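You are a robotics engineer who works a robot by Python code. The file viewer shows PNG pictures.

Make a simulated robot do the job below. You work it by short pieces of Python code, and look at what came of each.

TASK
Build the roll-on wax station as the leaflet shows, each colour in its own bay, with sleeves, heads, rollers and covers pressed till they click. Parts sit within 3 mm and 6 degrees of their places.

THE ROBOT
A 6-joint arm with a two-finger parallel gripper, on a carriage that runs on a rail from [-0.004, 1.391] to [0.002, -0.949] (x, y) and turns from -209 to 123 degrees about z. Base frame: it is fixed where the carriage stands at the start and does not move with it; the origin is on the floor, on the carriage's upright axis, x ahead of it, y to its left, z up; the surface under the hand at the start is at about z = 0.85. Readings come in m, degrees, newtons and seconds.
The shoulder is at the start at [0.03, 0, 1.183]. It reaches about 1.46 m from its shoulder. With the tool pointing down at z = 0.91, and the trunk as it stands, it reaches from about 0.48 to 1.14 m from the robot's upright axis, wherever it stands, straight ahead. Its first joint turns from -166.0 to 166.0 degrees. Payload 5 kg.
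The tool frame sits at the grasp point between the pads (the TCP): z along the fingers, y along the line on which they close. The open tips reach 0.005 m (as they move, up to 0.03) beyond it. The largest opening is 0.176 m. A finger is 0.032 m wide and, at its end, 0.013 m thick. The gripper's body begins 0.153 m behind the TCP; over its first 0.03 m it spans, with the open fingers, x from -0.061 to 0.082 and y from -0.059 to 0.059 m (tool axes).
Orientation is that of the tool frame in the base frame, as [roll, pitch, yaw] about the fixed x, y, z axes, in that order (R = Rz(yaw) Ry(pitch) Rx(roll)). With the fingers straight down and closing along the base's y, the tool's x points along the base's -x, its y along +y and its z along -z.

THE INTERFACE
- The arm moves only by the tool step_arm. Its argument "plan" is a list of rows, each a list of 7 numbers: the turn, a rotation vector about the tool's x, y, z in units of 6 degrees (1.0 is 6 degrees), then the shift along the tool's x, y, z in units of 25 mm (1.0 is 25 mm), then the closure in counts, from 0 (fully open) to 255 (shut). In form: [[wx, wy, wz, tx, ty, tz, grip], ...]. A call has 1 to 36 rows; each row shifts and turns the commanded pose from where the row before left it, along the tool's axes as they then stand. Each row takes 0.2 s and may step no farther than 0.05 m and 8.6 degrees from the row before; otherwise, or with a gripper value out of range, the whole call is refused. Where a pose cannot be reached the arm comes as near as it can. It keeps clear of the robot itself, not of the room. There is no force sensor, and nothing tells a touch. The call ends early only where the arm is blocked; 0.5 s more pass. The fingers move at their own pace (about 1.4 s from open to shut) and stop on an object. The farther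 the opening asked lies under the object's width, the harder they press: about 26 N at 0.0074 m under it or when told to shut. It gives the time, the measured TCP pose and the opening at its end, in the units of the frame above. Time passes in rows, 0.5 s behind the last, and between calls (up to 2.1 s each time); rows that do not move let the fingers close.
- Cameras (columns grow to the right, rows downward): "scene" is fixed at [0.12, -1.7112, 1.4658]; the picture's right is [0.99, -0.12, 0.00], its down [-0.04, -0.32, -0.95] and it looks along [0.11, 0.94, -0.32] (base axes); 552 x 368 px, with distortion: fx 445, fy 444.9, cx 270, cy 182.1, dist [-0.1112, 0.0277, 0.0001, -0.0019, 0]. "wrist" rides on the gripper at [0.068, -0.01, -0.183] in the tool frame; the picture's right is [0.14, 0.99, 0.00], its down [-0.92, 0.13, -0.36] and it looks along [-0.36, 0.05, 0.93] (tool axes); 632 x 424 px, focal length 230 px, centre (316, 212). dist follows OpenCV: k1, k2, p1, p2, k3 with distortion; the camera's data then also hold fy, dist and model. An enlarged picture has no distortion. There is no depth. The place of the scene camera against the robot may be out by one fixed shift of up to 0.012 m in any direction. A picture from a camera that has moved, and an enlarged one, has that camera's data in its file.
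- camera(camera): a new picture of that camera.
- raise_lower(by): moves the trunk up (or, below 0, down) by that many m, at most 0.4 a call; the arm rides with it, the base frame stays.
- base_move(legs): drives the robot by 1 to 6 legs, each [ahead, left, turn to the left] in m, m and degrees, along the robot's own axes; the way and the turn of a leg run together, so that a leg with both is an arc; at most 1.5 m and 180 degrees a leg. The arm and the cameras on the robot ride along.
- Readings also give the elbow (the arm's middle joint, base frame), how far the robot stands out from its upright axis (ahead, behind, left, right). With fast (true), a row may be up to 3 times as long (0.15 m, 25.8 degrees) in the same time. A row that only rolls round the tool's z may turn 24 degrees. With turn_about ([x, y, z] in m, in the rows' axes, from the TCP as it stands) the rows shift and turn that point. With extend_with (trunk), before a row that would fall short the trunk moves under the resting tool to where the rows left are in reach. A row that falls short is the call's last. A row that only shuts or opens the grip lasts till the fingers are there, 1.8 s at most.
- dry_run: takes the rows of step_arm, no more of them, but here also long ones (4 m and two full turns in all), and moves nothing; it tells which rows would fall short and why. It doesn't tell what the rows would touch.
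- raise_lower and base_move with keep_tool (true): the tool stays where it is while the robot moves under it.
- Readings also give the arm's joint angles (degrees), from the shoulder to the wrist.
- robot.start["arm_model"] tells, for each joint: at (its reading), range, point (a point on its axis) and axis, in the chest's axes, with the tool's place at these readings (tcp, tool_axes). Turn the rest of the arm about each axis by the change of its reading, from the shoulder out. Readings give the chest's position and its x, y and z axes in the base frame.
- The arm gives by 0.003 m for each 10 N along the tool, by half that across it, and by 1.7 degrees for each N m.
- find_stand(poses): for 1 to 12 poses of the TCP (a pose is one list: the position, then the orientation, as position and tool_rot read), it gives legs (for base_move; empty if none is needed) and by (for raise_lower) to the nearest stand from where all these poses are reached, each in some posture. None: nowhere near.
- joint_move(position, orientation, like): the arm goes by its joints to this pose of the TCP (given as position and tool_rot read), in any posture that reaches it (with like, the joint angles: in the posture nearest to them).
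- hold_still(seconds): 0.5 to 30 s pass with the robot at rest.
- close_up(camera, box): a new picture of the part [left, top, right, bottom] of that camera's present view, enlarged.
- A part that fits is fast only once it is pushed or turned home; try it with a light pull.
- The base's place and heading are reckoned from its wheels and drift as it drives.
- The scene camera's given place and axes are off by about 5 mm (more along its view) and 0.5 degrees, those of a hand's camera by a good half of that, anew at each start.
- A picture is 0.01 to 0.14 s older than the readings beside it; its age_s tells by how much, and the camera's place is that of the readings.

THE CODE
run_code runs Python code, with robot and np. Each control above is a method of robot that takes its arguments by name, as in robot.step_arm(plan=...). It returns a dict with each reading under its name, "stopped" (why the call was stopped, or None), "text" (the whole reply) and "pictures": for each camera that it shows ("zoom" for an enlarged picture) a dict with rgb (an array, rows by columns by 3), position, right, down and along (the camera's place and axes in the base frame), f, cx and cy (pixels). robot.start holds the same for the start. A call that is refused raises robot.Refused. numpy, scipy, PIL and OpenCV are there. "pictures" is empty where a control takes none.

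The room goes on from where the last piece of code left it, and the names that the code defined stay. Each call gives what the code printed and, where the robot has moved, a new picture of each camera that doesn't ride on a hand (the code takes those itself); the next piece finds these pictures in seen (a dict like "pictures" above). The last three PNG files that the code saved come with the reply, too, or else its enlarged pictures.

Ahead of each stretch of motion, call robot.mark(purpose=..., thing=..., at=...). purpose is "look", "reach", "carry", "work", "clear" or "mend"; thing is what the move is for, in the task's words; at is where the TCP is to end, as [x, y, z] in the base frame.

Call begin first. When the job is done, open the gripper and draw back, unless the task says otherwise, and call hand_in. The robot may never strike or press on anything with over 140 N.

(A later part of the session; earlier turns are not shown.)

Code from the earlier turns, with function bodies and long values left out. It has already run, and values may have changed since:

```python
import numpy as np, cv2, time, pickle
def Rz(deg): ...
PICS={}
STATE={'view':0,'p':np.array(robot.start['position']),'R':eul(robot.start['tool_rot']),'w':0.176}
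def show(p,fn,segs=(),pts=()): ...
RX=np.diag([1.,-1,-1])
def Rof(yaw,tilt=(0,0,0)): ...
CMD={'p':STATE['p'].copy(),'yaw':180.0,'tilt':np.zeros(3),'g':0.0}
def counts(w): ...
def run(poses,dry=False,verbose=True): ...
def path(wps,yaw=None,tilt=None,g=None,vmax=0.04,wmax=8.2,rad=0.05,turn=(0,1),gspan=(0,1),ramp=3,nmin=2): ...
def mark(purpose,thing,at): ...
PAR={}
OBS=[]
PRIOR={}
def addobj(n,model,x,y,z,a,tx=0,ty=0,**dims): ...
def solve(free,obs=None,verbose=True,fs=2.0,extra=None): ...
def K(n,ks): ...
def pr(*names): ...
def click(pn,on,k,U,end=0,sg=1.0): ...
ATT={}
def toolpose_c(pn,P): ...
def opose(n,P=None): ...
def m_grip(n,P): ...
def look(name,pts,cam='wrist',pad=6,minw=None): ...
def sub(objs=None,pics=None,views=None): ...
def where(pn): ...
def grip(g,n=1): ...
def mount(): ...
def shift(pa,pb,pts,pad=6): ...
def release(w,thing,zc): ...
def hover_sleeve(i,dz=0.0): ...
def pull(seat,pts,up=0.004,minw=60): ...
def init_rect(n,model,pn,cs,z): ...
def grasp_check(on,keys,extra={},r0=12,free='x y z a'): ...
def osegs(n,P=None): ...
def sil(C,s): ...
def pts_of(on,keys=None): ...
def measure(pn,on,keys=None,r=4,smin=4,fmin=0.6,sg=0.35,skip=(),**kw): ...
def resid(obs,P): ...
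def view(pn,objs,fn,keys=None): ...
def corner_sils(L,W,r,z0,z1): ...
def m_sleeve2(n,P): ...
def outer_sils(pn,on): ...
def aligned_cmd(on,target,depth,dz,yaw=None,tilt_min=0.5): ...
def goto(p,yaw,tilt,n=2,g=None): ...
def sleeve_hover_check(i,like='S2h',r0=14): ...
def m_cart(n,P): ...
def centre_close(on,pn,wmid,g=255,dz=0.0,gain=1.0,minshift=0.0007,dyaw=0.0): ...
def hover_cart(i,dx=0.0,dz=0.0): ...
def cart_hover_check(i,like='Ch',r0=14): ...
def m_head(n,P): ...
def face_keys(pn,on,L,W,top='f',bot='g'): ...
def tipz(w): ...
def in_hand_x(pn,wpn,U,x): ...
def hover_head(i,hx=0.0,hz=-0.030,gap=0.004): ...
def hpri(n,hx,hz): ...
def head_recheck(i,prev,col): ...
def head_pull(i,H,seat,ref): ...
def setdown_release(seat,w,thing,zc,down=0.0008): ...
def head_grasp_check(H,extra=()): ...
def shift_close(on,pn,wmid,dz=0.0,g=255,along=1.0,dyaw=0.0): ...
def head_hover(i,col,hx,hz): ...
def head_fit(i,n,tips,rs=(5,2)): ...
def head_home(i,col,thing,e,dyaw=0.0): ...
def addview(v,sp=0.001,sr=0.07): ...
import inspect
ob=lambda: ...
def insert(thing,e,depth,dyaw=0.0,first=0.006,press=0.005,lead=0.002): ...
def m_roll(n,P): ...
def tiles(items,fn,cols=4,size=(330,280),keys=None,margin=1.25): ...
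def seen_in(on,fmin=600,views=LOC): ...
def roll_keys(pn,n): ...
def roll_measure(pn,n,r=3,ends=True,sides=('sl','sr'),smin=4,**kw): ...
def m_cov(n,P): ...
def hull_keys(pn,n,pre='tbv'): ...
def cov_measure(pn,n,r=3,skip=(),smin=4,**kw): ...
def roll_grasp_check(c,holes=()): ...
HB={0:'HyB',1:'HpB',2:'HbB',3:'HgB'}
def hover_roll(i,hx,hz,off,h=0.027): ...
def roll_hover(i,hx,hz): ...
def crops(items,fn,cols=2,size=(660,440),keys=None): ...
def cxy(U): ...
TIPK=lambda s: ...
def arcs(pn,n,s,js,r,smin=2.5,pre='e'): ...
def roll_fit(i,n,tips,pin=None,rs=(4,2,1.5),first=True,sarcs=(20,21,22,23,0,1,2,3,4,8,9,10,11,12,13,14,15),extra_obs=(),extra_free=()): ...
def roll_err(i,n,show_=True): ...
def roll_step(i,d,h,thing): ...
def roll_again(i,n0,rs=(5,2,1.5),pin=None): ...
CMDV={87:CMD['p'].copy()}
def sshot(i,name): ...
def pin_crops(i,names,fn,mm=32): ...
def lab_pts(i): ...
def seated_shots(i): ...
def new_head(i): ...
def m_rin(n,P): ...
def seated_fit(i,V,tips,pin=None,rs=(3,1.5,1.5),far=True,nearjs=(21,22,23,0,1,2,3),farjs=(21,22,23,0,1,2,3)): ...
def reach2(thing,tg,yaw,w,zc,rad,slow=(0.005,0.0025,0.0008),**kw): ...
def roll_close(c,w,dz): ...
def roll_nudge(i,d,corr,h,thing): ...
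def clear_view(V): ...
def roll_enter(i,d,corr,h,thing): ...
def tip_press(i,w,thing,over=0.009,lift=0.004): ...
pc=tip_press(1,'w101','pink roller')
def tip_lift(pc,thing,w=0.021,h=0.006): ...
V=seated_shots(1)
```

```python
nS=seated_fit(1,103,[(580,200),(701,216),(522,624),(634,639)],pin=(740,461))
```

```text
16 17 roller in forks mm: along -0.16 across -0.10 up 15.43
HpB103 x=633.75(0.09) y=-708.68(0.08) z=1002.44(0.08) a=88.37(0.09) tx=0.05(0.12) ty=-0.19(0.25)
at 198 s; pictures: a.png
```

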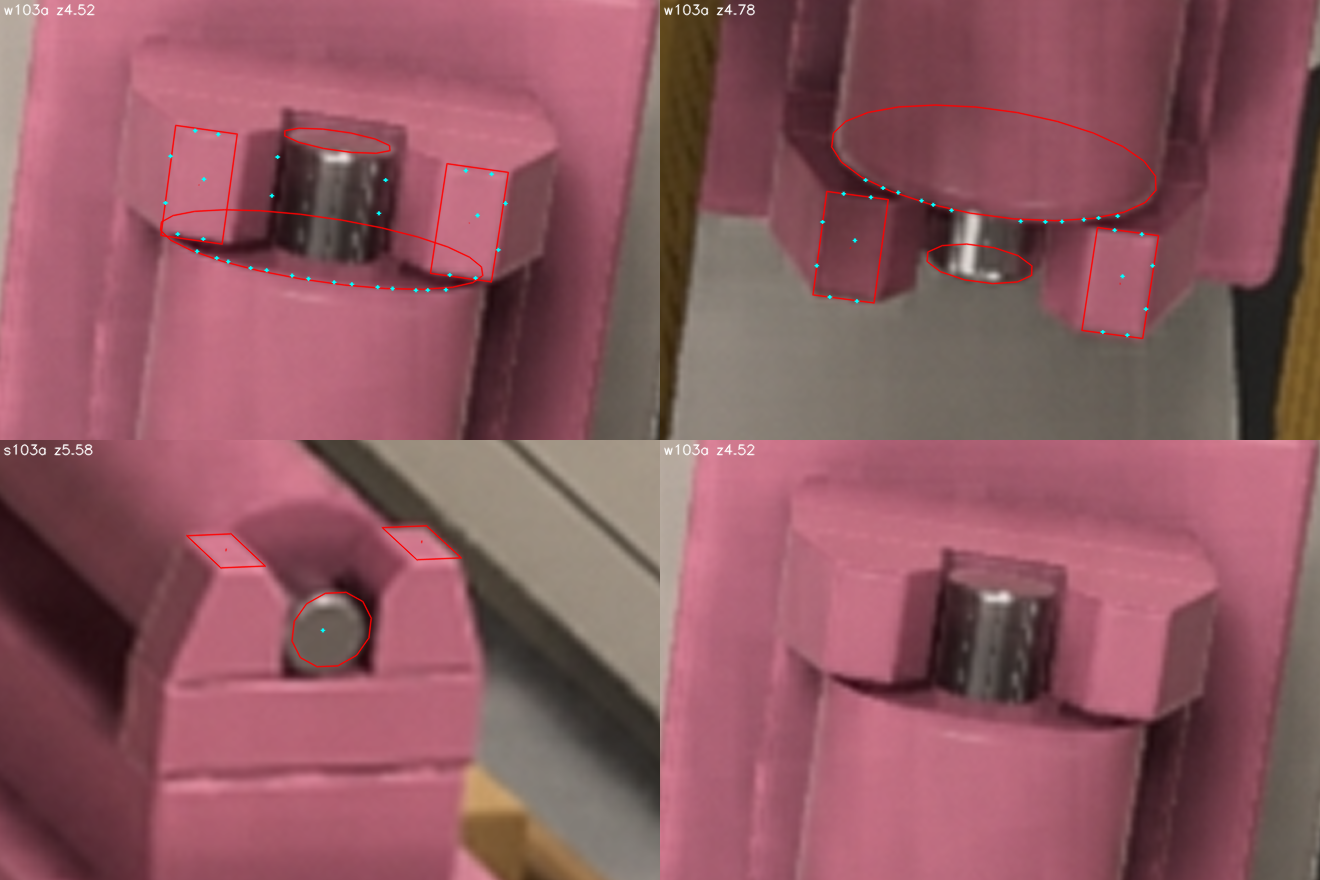

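```python
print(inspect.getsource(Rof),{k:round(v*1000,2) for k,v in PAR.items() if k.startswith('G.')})
def corner_cmd(target,th,yaw,off,axis_a):
    """CMD that puts the pads' low corner (at the roller's width) at target; th>0 leans the hand to the camera's side"""
    ax=Rz(axis_a)@np.array([0,-1.,0]);tilt=th*ax;Rh=Rof(yaw,tilt)@RX
    return np.array(target)-Rh@np.array([np.sign(th)*PAR['G.hw'],0,-tipz(0.012)])-np.array(off),tilt
t,R=opose(HB[1]);off=toolpose_c('w100',PAR)[0]-CMDV[100];print(off)
tg,tl=corner_cmd(t+R@[-0.006,0,0.0152-0.0042],22,268,off,PAR[HB[1]+'.a']);print(tg,tl,CMD['p'])
pl=path([tg+[0,0,0.012],tg+[0,0,0.003]],tilt=tl,rad=0.008,turn=(0,0.7),vmax=0.008,ramp=1)+[(tg+[0,0,s],268,tl,CMD['g']) for s in(0.001,0)]
def lowest(q):
    Rh=Rof(q[1],q[2])@RX;return [((R.T@(q[0]+off+Rh@np.array([s*PAR['G.hw'],0,-tipz(0.021)])-t))*1000).round(1).tolist() for s in(1,-1)]
for q in pl: print(lowest(q),np.round(q[2],1))
print(run(pl,dry=True))
```

```text
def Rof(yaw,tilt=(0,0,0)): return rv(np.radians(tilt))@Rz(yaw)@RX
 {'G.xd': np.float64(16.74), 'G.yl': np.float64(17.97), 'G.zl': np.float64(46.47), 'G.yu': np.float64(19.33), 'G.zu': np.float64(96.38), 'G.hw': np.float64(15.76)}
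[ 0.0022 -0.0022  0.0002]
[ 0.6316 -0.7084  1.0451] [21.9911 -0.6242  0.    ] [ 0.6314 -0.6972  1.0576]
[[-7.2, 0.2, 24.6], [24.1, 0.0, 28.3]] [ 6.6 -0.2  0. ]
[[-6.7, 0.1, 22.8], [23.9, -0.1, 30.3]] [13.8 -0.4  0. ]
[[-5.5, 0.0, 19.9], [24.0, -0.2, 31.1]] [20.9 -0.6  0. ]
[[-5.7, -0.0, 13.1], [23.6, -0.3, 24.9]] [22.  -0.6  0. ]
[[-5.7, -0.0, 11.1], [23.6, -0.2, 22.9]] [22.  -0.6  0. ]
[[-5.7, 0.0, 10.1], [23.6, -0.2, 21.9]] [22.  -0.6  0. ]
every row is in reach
at 198 s; pictures: scene
```

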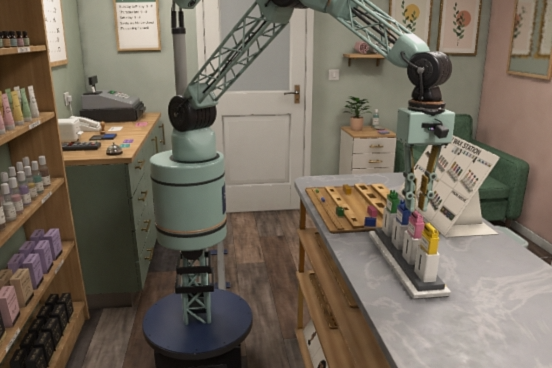

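```python
mark('reach','pink roller',tg);run(pl);V=seated_shots(1)
addobj('Gn',m_grip,0,0,0,0,w=STATE['w'],tip=tipz(STATE['w'])+0.0004);ATT['Gn']='w%d'%V;view('s%da'%V,[HB[1],'Gn'],'c.png',['t-','t+','tip','side'])
```

```text
v104 t=199.7 stopped: None pos [ 0.6337 -0.7092  1.0441] meas-cmd mm [ 2.1 -0.8 -1. ] rot err [-0.   -0.14  0.37] w 0.0207 j [54.2, 58.2, 0.0, 53.9, 13.1, 86.0, -145.7] chest [0.001, 0.0005, 1.1838]
at 200 s; pictures: scene, b.png, c.png
```

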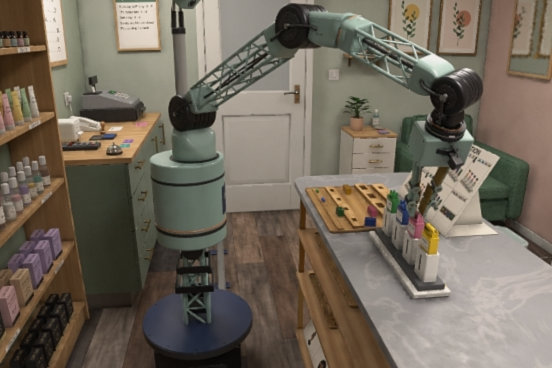

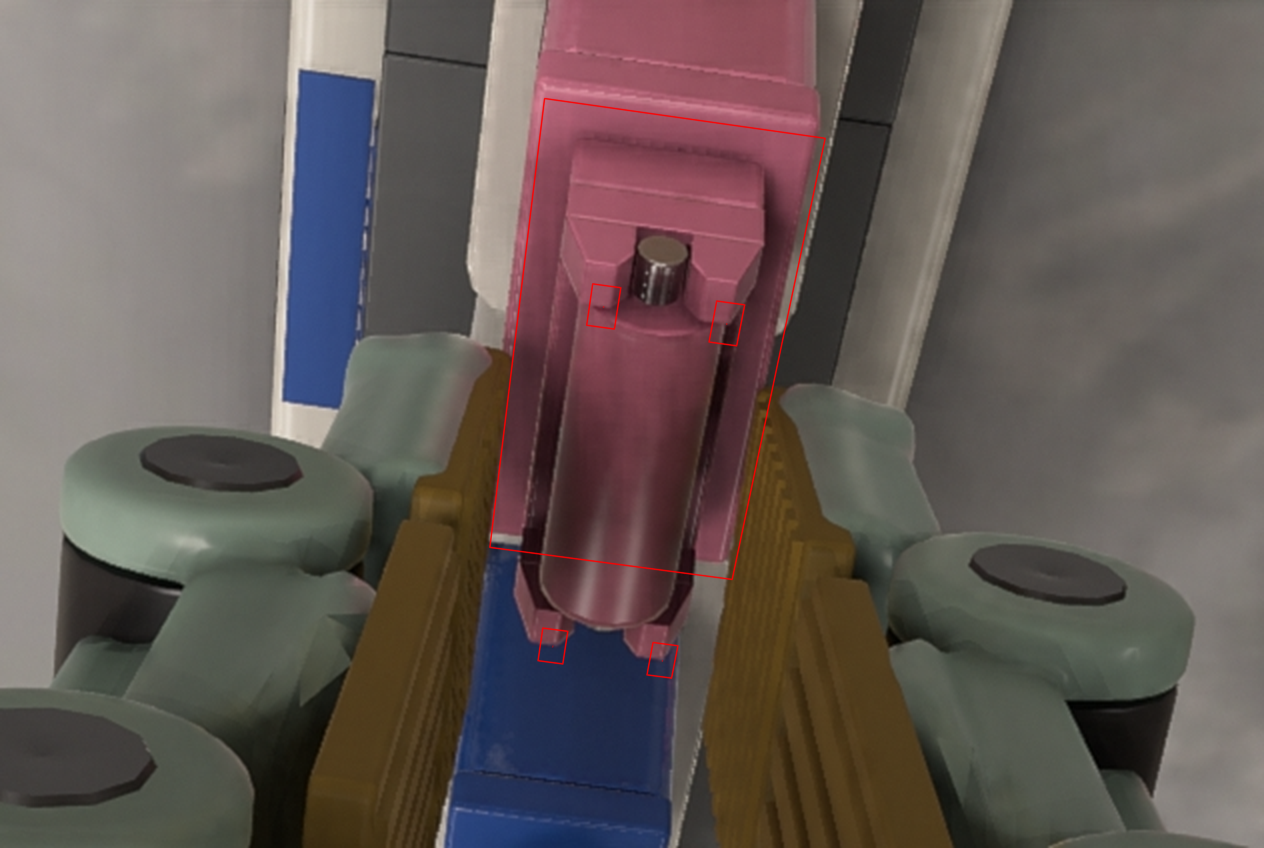

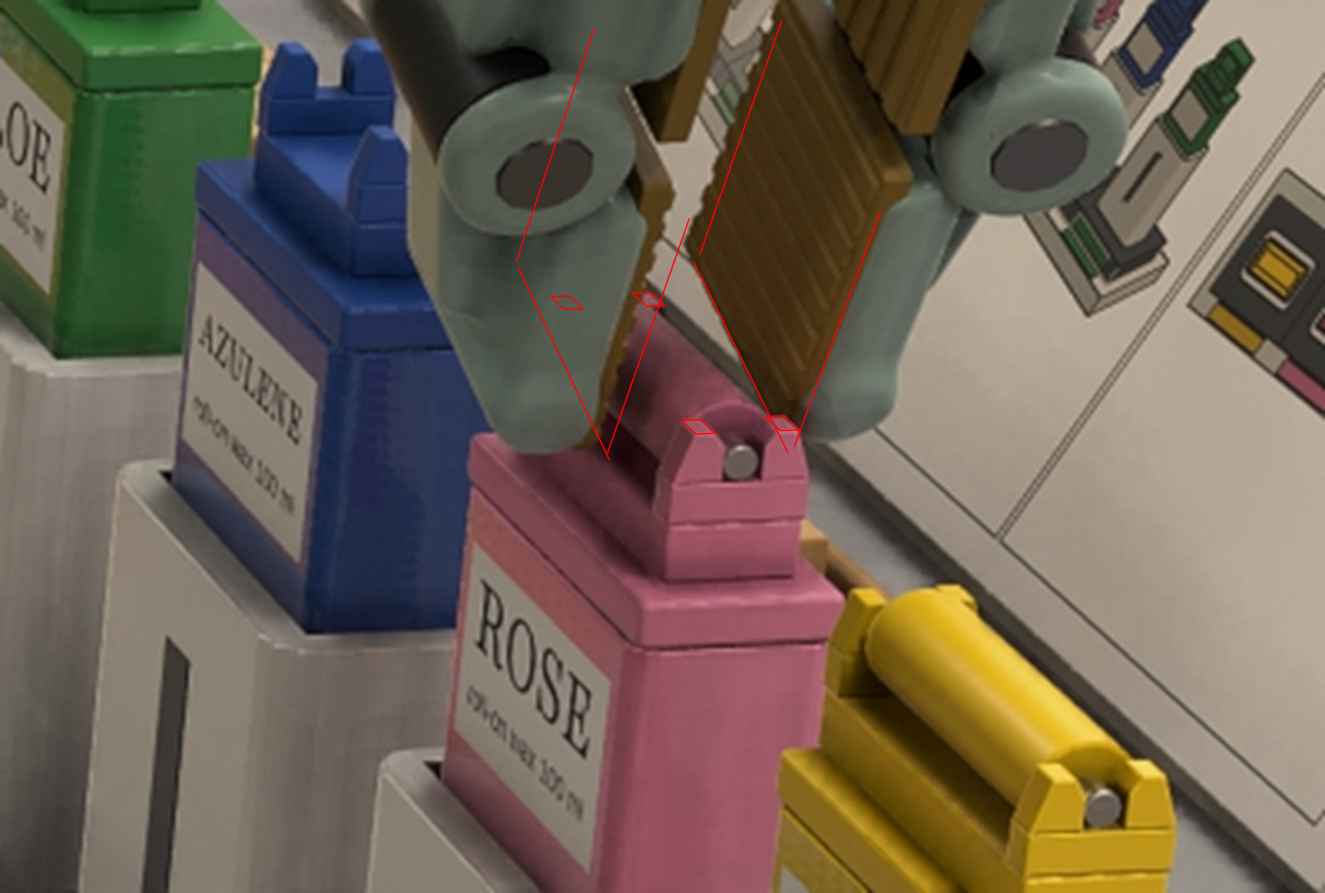

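```python
def corner_where(i,V,tips,th):
    H=HB[i];w='w%d'%V;wa=w+'a';OBS[:]=[o for o in OBS if PICS[o['p']].view!=V]
    for k,U in zip(['t--c','t-+c','t+-c','t++c'],tips): click(wa,H,k,U,sg=1.5)
    solve(addview(V),sub(views=[V]),verbose=False)
    for rr in(2.5,1.5):
        measure(wa,H,[k for k in TIPK('-')+TIPK('+') if k[-1]!='i'],r=rr,smin=2,t0=.15,t1=.85,dslope=0.6);measure(wa,H,['g-l' if th>0 else 'g+l'],r=rr,smin=2)
        solve(addview(V),sub(views=[V]),verbose=rr<2)
    where(w);tt,Rt=toolpose_c(w,PAR);Rh=Rt@RX;t,R=opose(H)
    cs=[R.T@(tt+Rh@np.array([s*np.sign(th)*PAR['G.hw'],0,-tipz(0.012)])-t) for s in(1,-1)];print('low corner when shut (along, across, up)',(cs[0]*1000).round(1),'other',(cs[1]*1000).round(1))
    view(wa,[H],'b.png',['f','t','g-l']);view('s%da'%V,[H,'Gn'],'c.png',['t-','t+','tip','side']);return cs[0]
cc=corner_where(1,104,[(598,285),(722,302),(546,626),(654,641)],22)
```

```text
n 17 median px 0.32 rms 0.61 bad [('w104a', 'HpB103', 't++o', [-1.5, -1.3])]
w104 tool [ 634.  -709.7 1044.8] minus cmd [ 2.4 -1.4 -0.2] rot [ 0.03 -0.17  0.36]
low corner when shut (along, across, up) [-5.1 -0.3 10.5] other [24.1 -0.3 22.3]
at 200 s; pictures: b.png, c.png
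```

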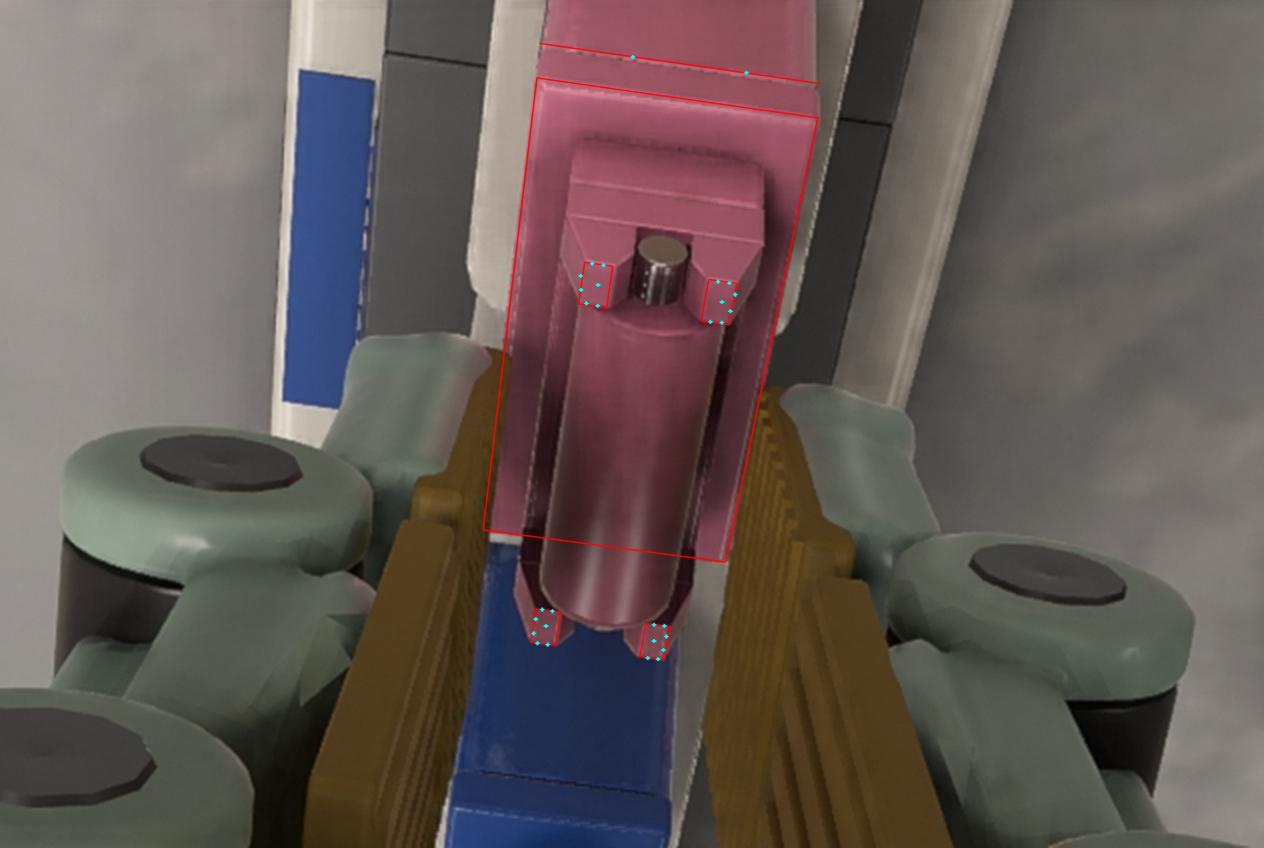

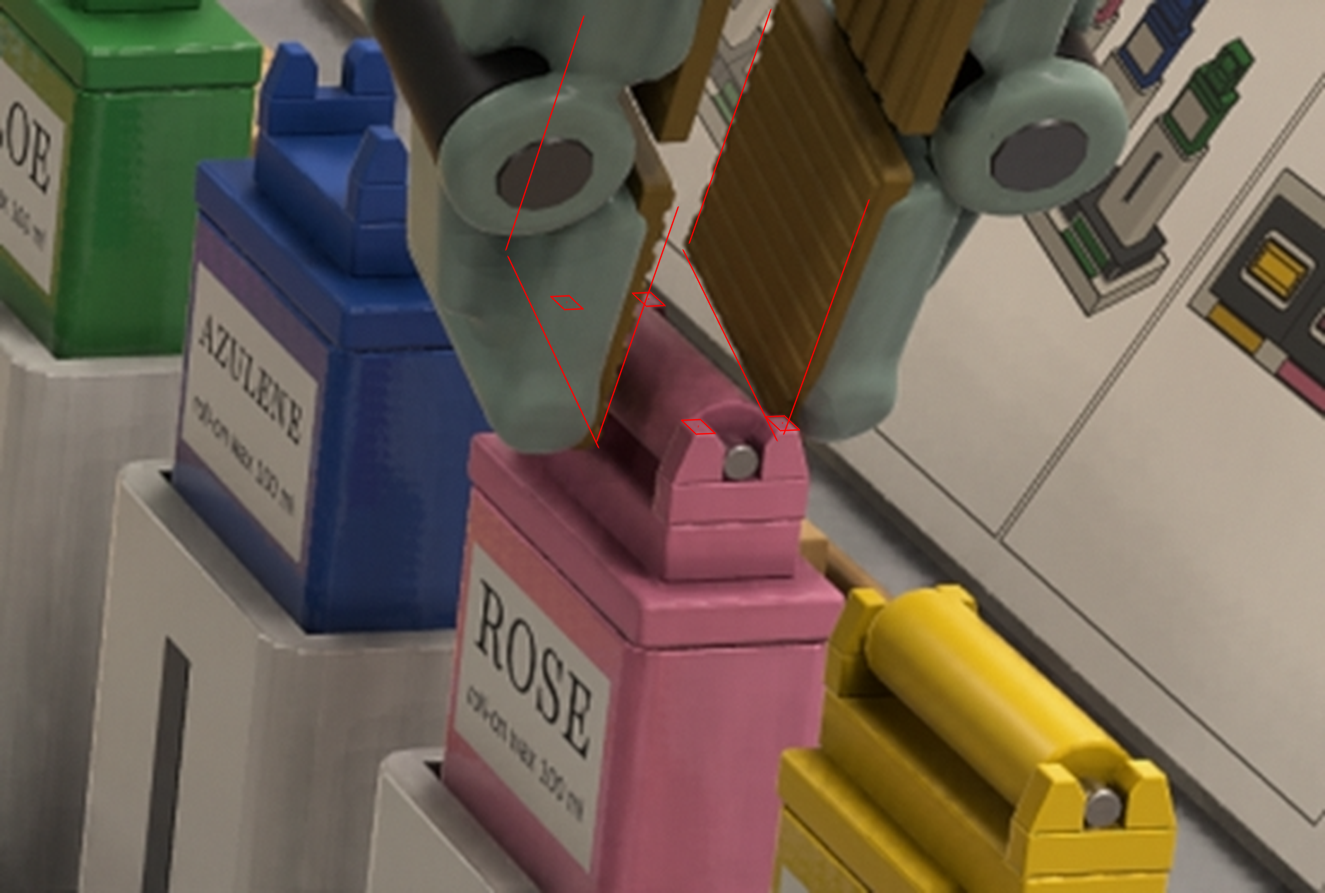

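```python
p0=CMD['p'].copy();mark('work','pink roller',p0+[0,0,0.003])
P=lambda z,g:(p0+[0,0,z],CMD['yaw'],CMD['tilt'].copy(),float(g))
run([P(0,255),P(0.0012,255),P(0.0028,255)]);V=STATE['view'];sshot(1,'s%da'%V)
print('label',shift('s104a','s%da'%V,lab_pts(1),pad=2));show('s%da'%V,'c.png')
t=opose(HB[1])[0];look('w%da'%V,np.array([t+[x,y,z] for x in(-.012,.012) for y in(-.026,.026) for z in(0,0.028)]));show('w%da'%V,'b.png')
```

```text
v105 t=201.2 stopped: None pos [ 0.6344 -0.7092  1.0451] meas-cmd mm [ 2.8 -0.8 -2.8] rot err [-0.   -0.14  0.37] w 0.0122 j [54.2, 58.1, 0.0, 53.8, 13.1, 86.1, -145.6] chest [0.0009, 0.0005, 1.1838]
label (array([0.54, 2.56]), 0.96)
at 201 s; pictures: scene, c.png, b.png
```

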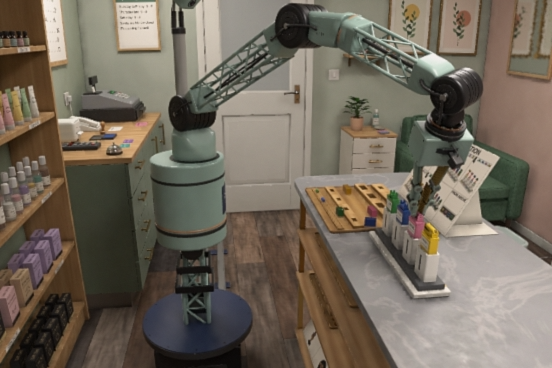

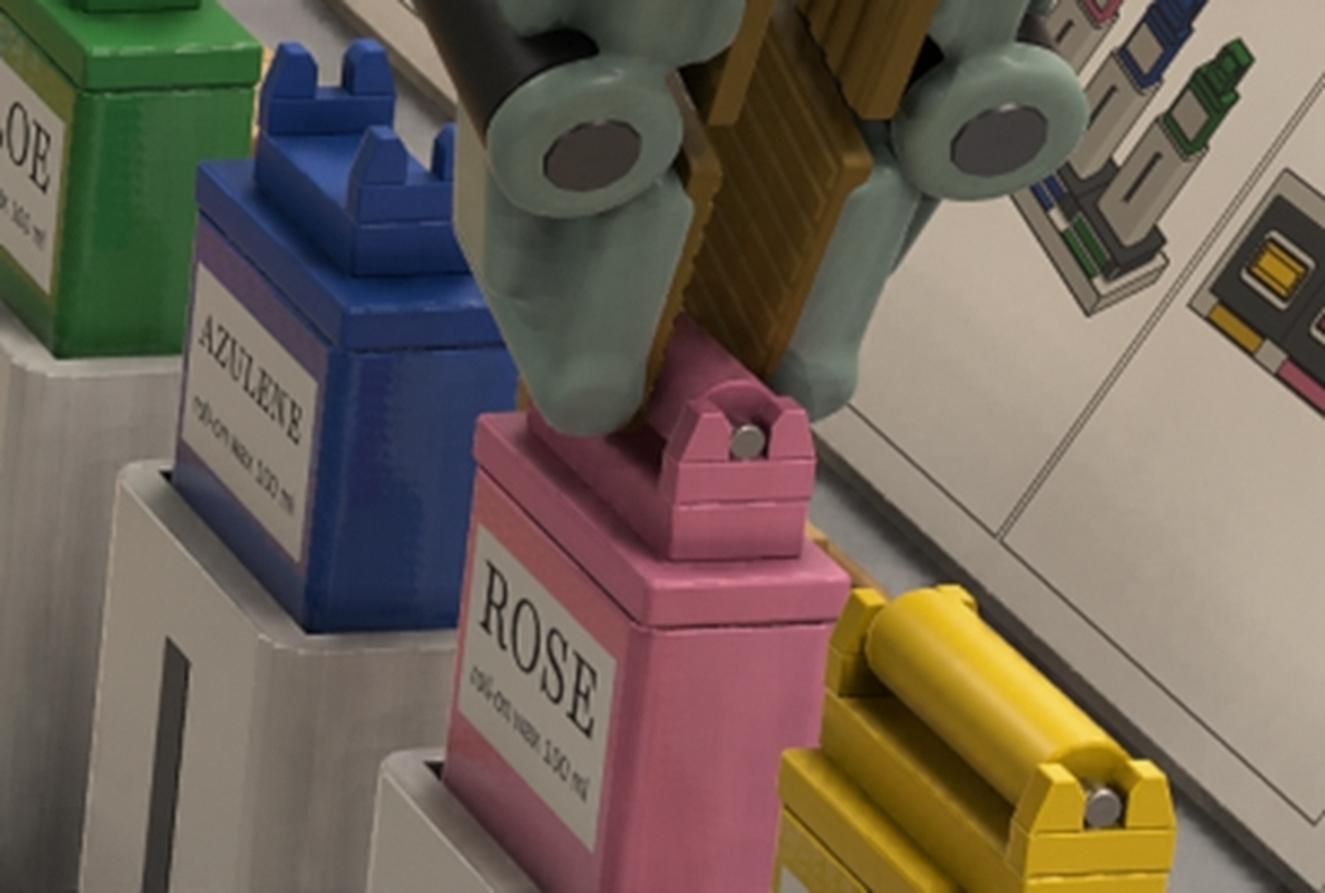

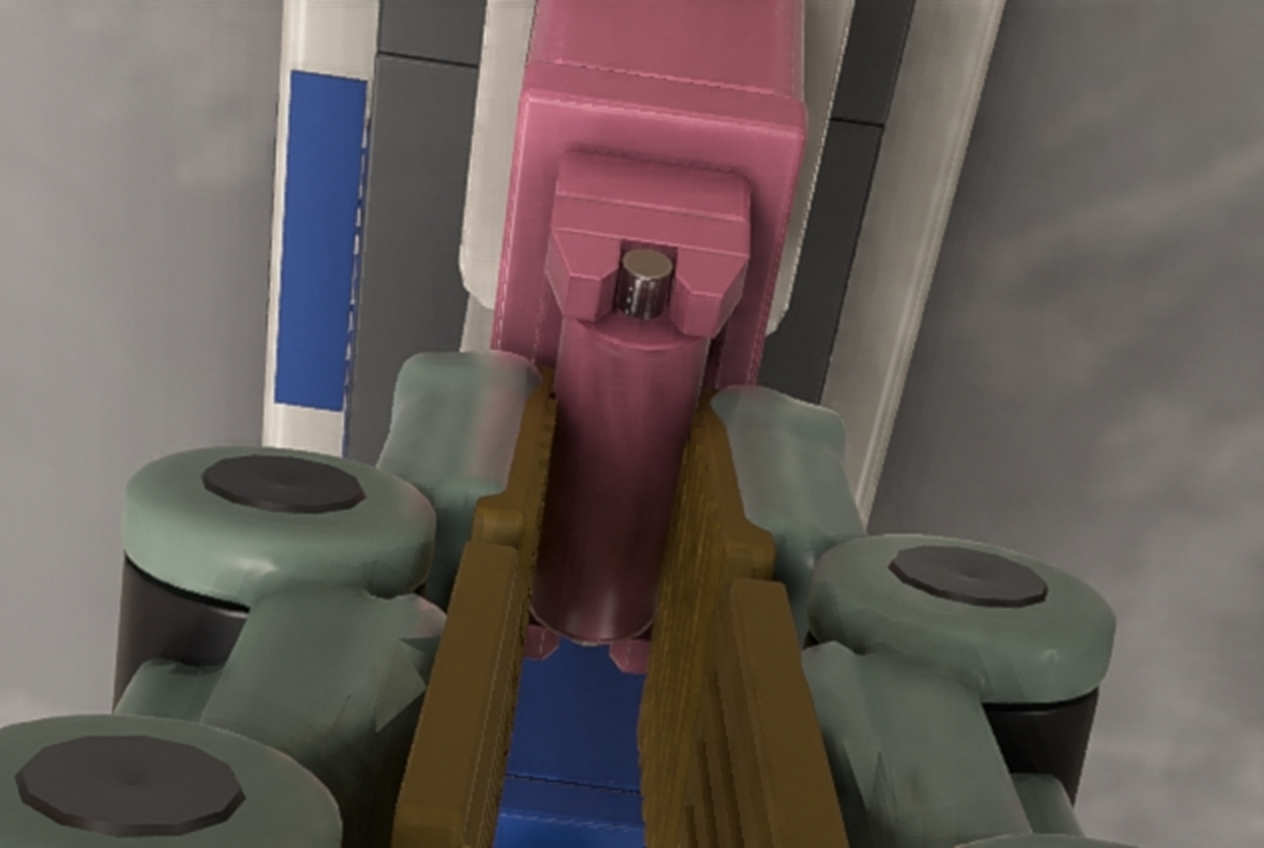

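```python
mark('clear','pink roller',[*p0[:2],1.075])
run([P(0.0008,255),P(-0.0008,255),P(-0.0008,255),P(-0.0008,counts(0.021))]);V=STATE['view'];sshot(1,'s%da'%V);print('label',shift('s104a','s%da'%V,lab_pts(1),pad=2))
t=opose('Rb')[0];tg=t+[0,0,-0.0028+tipz(0.021)]-np.array([0.0,-0.0018,-0.0002])
reach2('blue roller',tg,270.0,0.021,1.075,rad=(0.012,0.11),slow=(0.004,0.001),turn=(0.06,0.6))
roll_grasp_check('b',['h2'])
```

```text
v106 t=202.5 stopped: None pos [ 0.6348 -0.7095  1.0427] meas-cmd mm [ 3.2 -1.1 -1.6] rot err [-0.   -0.14  0.37] w 0.0209 j [54.2, 58.3, 0.0, 53.9, 13.1, 85.9, -145.7] chest [0.0009, 0.0006, 1.1838]
label (array([-0.27,  0.  ]), 0.98)
v107 t=207.4 stopped: None pos [ 0.51   -0.183   0.8927] meas-cmd mm [ 0.  -1.9 -2. ] rot err [ 0.1 -0.1  0.3] w 0.0209 j [20.9, 35.2, 0.0, 137.9, 0.4, 6.9, -111.6] chest [0.0011, 0.0005, 1.1838]
n 18 median px 0.21 rms 0.64 bad []
14 ['sl', 'sr']
w107 tool [ 509.4 -183.1  894. ] minus cmd [-0.6 -2.  -0.7] rot [ 0.07 -0.09  0.3 ]
Rb in hand frame mm [ -0.2   0.5 -25.6] yaw 179.82 tilt [-0.09 -0.07]
at 207 s; pictures: scene, b.png, a.png, c.png
```

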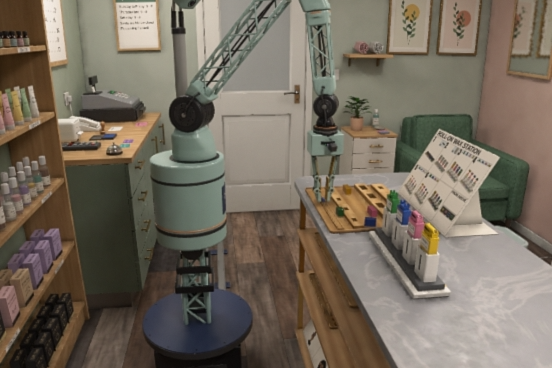

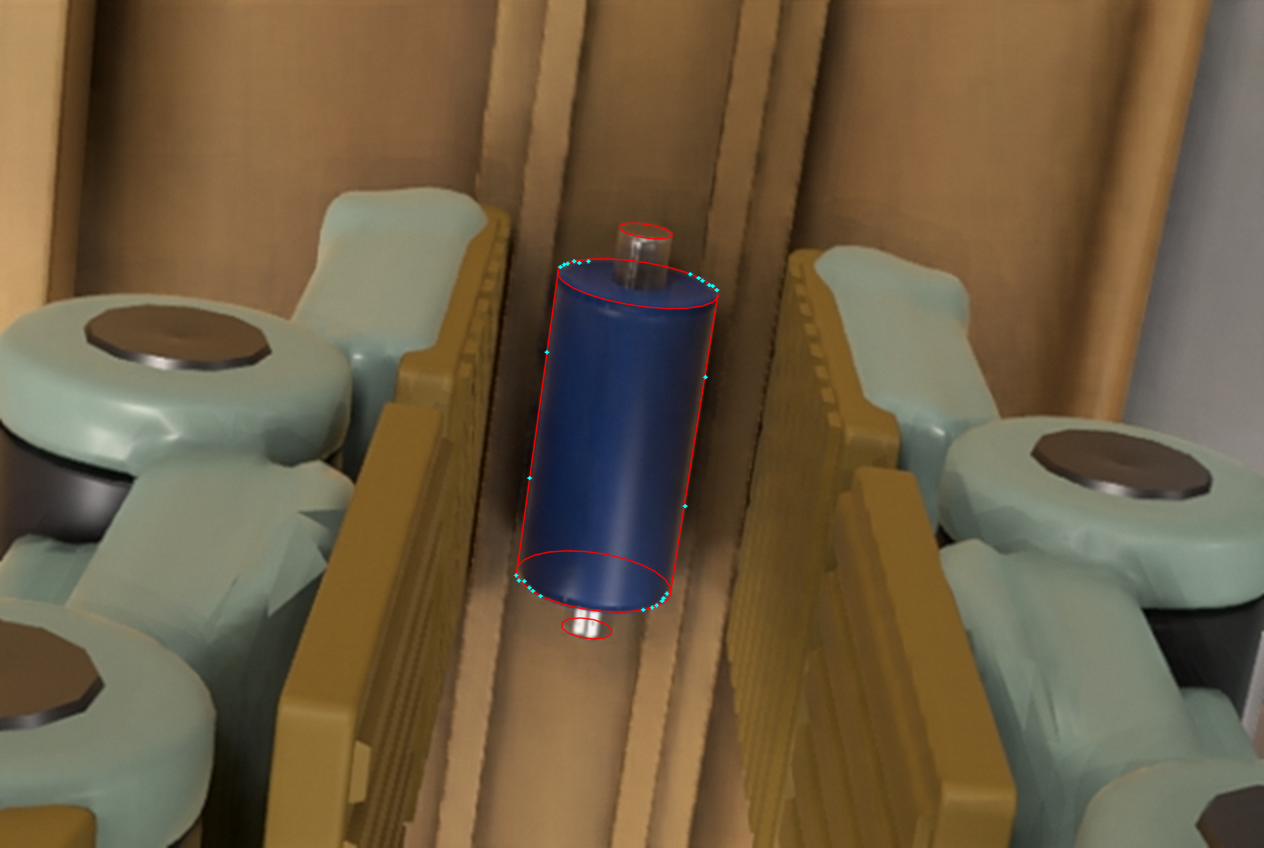

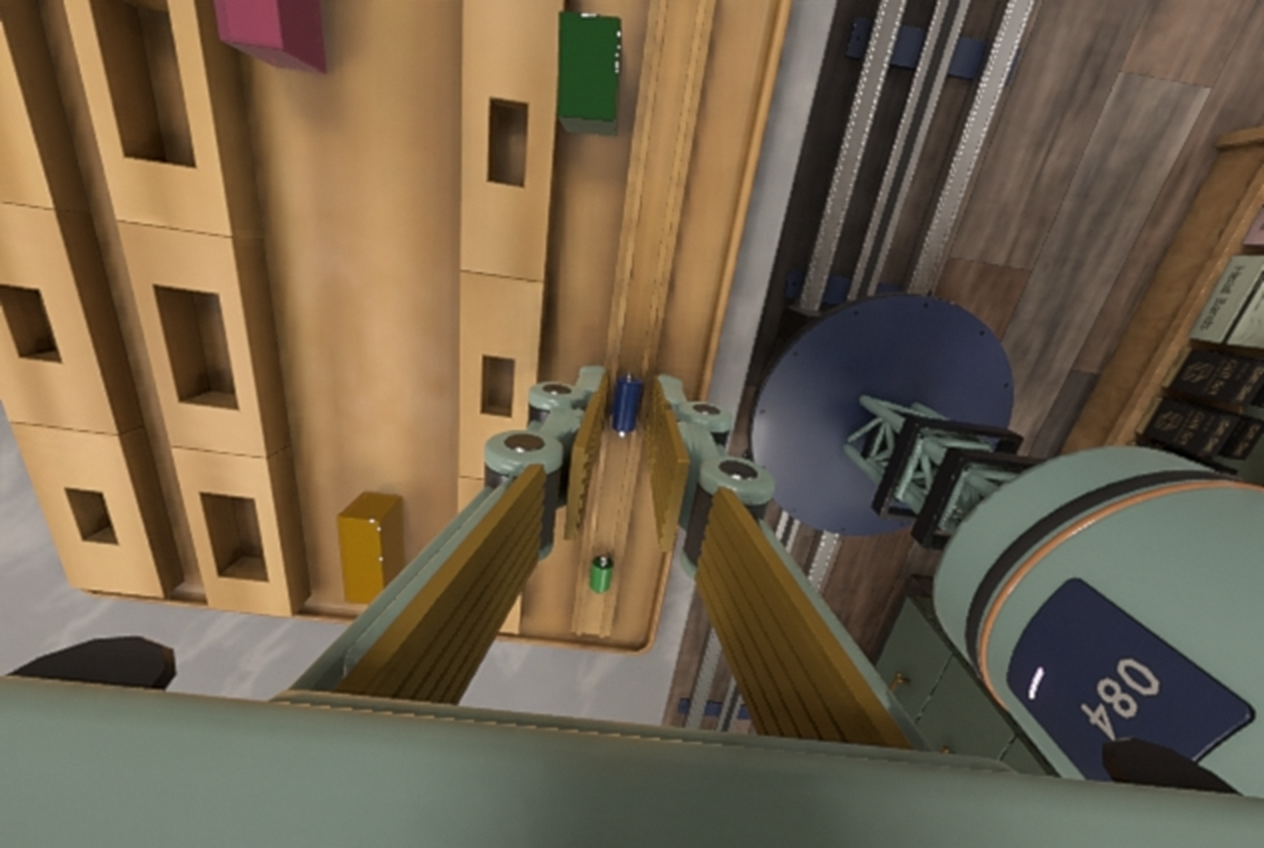

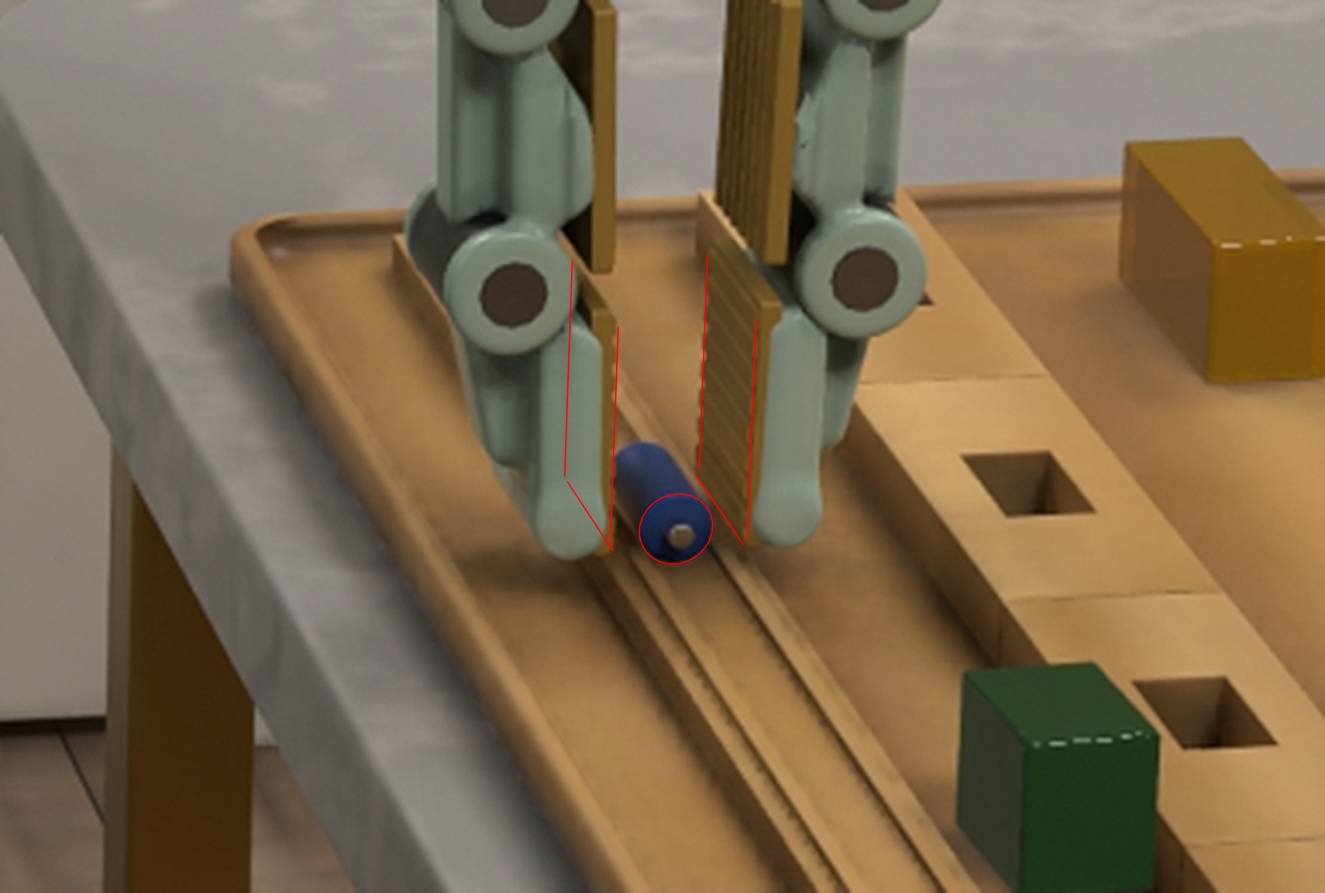

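```python
run(grip(255));V=STATE['view'];t=opose('Rb')[0]
look('w%da'%V,np.array([t+[x,y,0] for x in(-.012,.012) for y in(-.026,.026)]));view('w%da'%V,['Rb'],'b.png',['s','e','k'])
H='HbB';PRIOR[H+'.tx']=(0,0.3);PRIOR[H+'.ty']=(0,0.3);PRIOR[H+'.z']=(1.0025,0.0002)
for k,s in dict(x=0.0006,y=0.0006,a=0.4).items(): PRIOR[H+'.'+k]=(PAR[H+'.'+k],s)
for rr in(4,2):
    m=measure('w104a',H,['g-l'],r=rr*1.5,smin=2)+measure('s102a',H,['f-l','g-l','g+w','v-l'],r=rr,smin=2,minlen=4,t1=0.7)
    solve(K(H,'x y z a'),sub([H]),verbose=rr<3)
print(m);pr(H);t,R=opose(H)
crops([('w104a',[H],t+R@[-0.025,0,0],40,['f','g-l']),('s102a',[H],t+R@[-0.01,0,0.01],70,['f','g','t'])],'a.png')
```

```text
v108 t=207.9 stopped: None pos [ 0.5098 -0.1829  0.8928] meas-cmd mm [-0.2 -1.8 -1.9] rot err [ 0.1 -0.1  0.3] w 0.0119 j [20.9, 35.2, 0.0, 137.9, 0.4, 6.9, -111.6] chest [0.0009, 0.0006, 1.1838]
n 5 median px 0.09 rms 0.17 bad []
['g-l', 'f-l', 'g+w', 'g-l', 'v-l']
HbB x=635.78(0.12) y=-620.60(0.15) z=1002.33(0.10) a=87.96(0.19) tx=0.00 ty=0.00
at 208 s; pictures: scene, b.png, a.png
```

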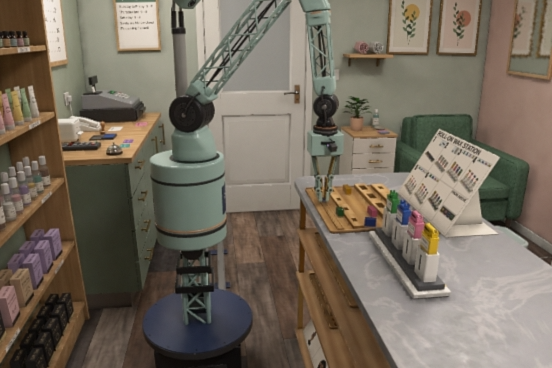

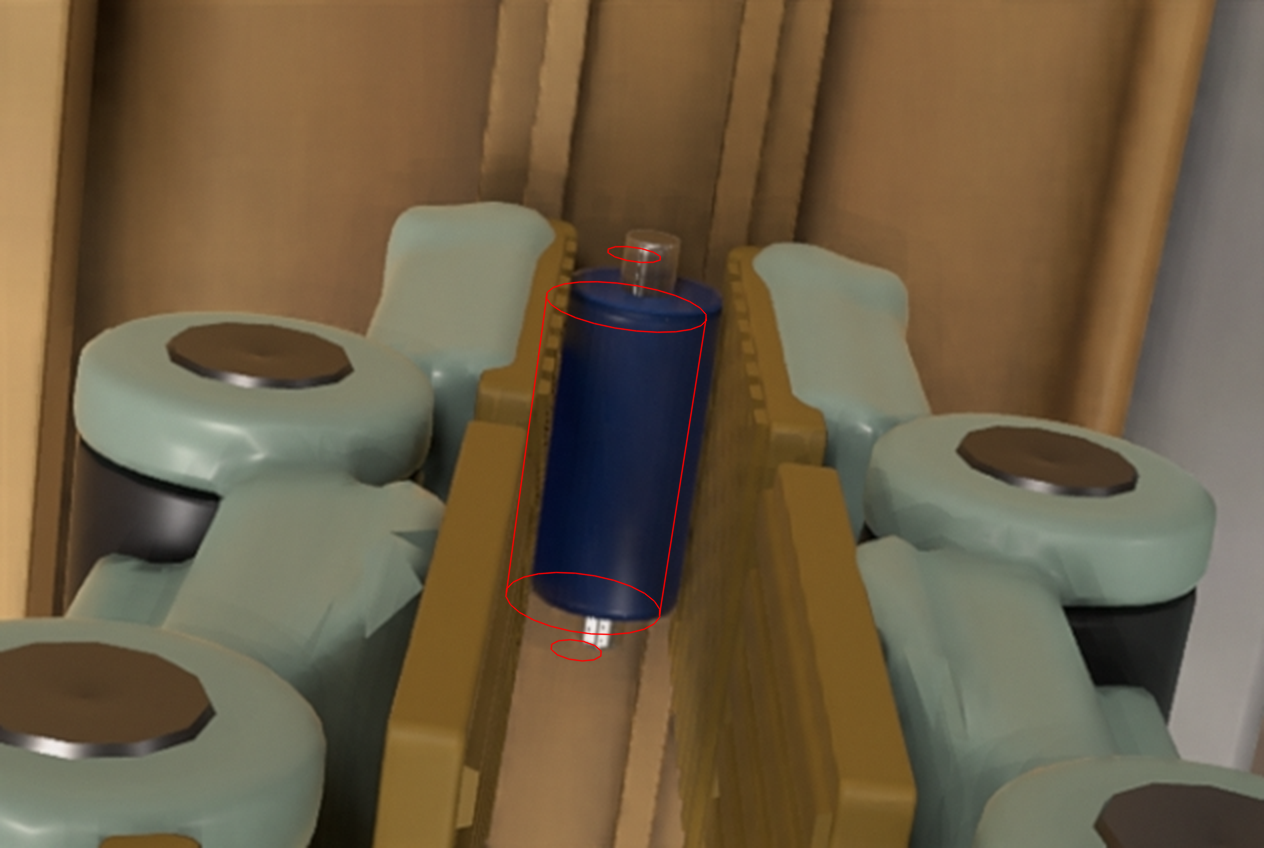

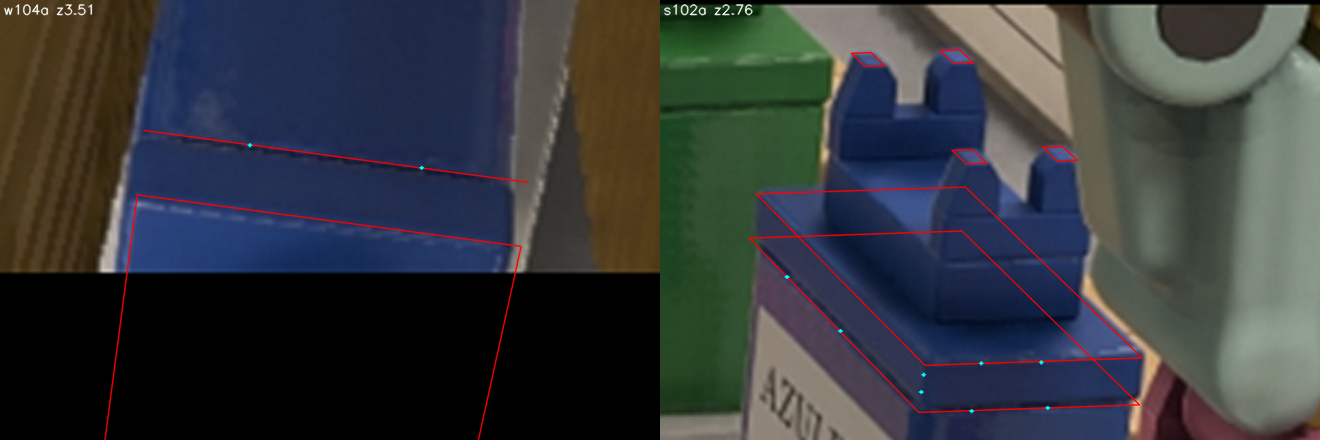

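```python
PAR['HbB.x']+=0.0003;PAR['HbB.y']+=0.0003
hx,hz=-0.0002,-0.0251
reach2('blue roller',hover_roll(2,hx,hz,[0.002,-0.0019,0.0002],h=0.0258),268,None,1.072,rad=(0.08,0.02),slow=(0.008,0.0045,0.0022,0.0007))
n=roll_hover(2,hx,hz);CMDV[STATE['view']]=CMD['p'].copy();look('w%dg'%STATE['view'],pts_of('HgB',['f','t']))
```

```text
v109 t=212.6 stopped: None pos [ 0.6348 -0.6201  1.0516] meas-cmd mm [ 0.7 -1.5 -1.4] rot err [0.  0.1 0.3] w 0.0119 j [45.6, 41.8, 0.0, 85.9, -0.2, 52.3, -133.7] chest [0.0009, 0.0006, 1.1838]
at 213 s; pictures: scene, a.png, c.png
```

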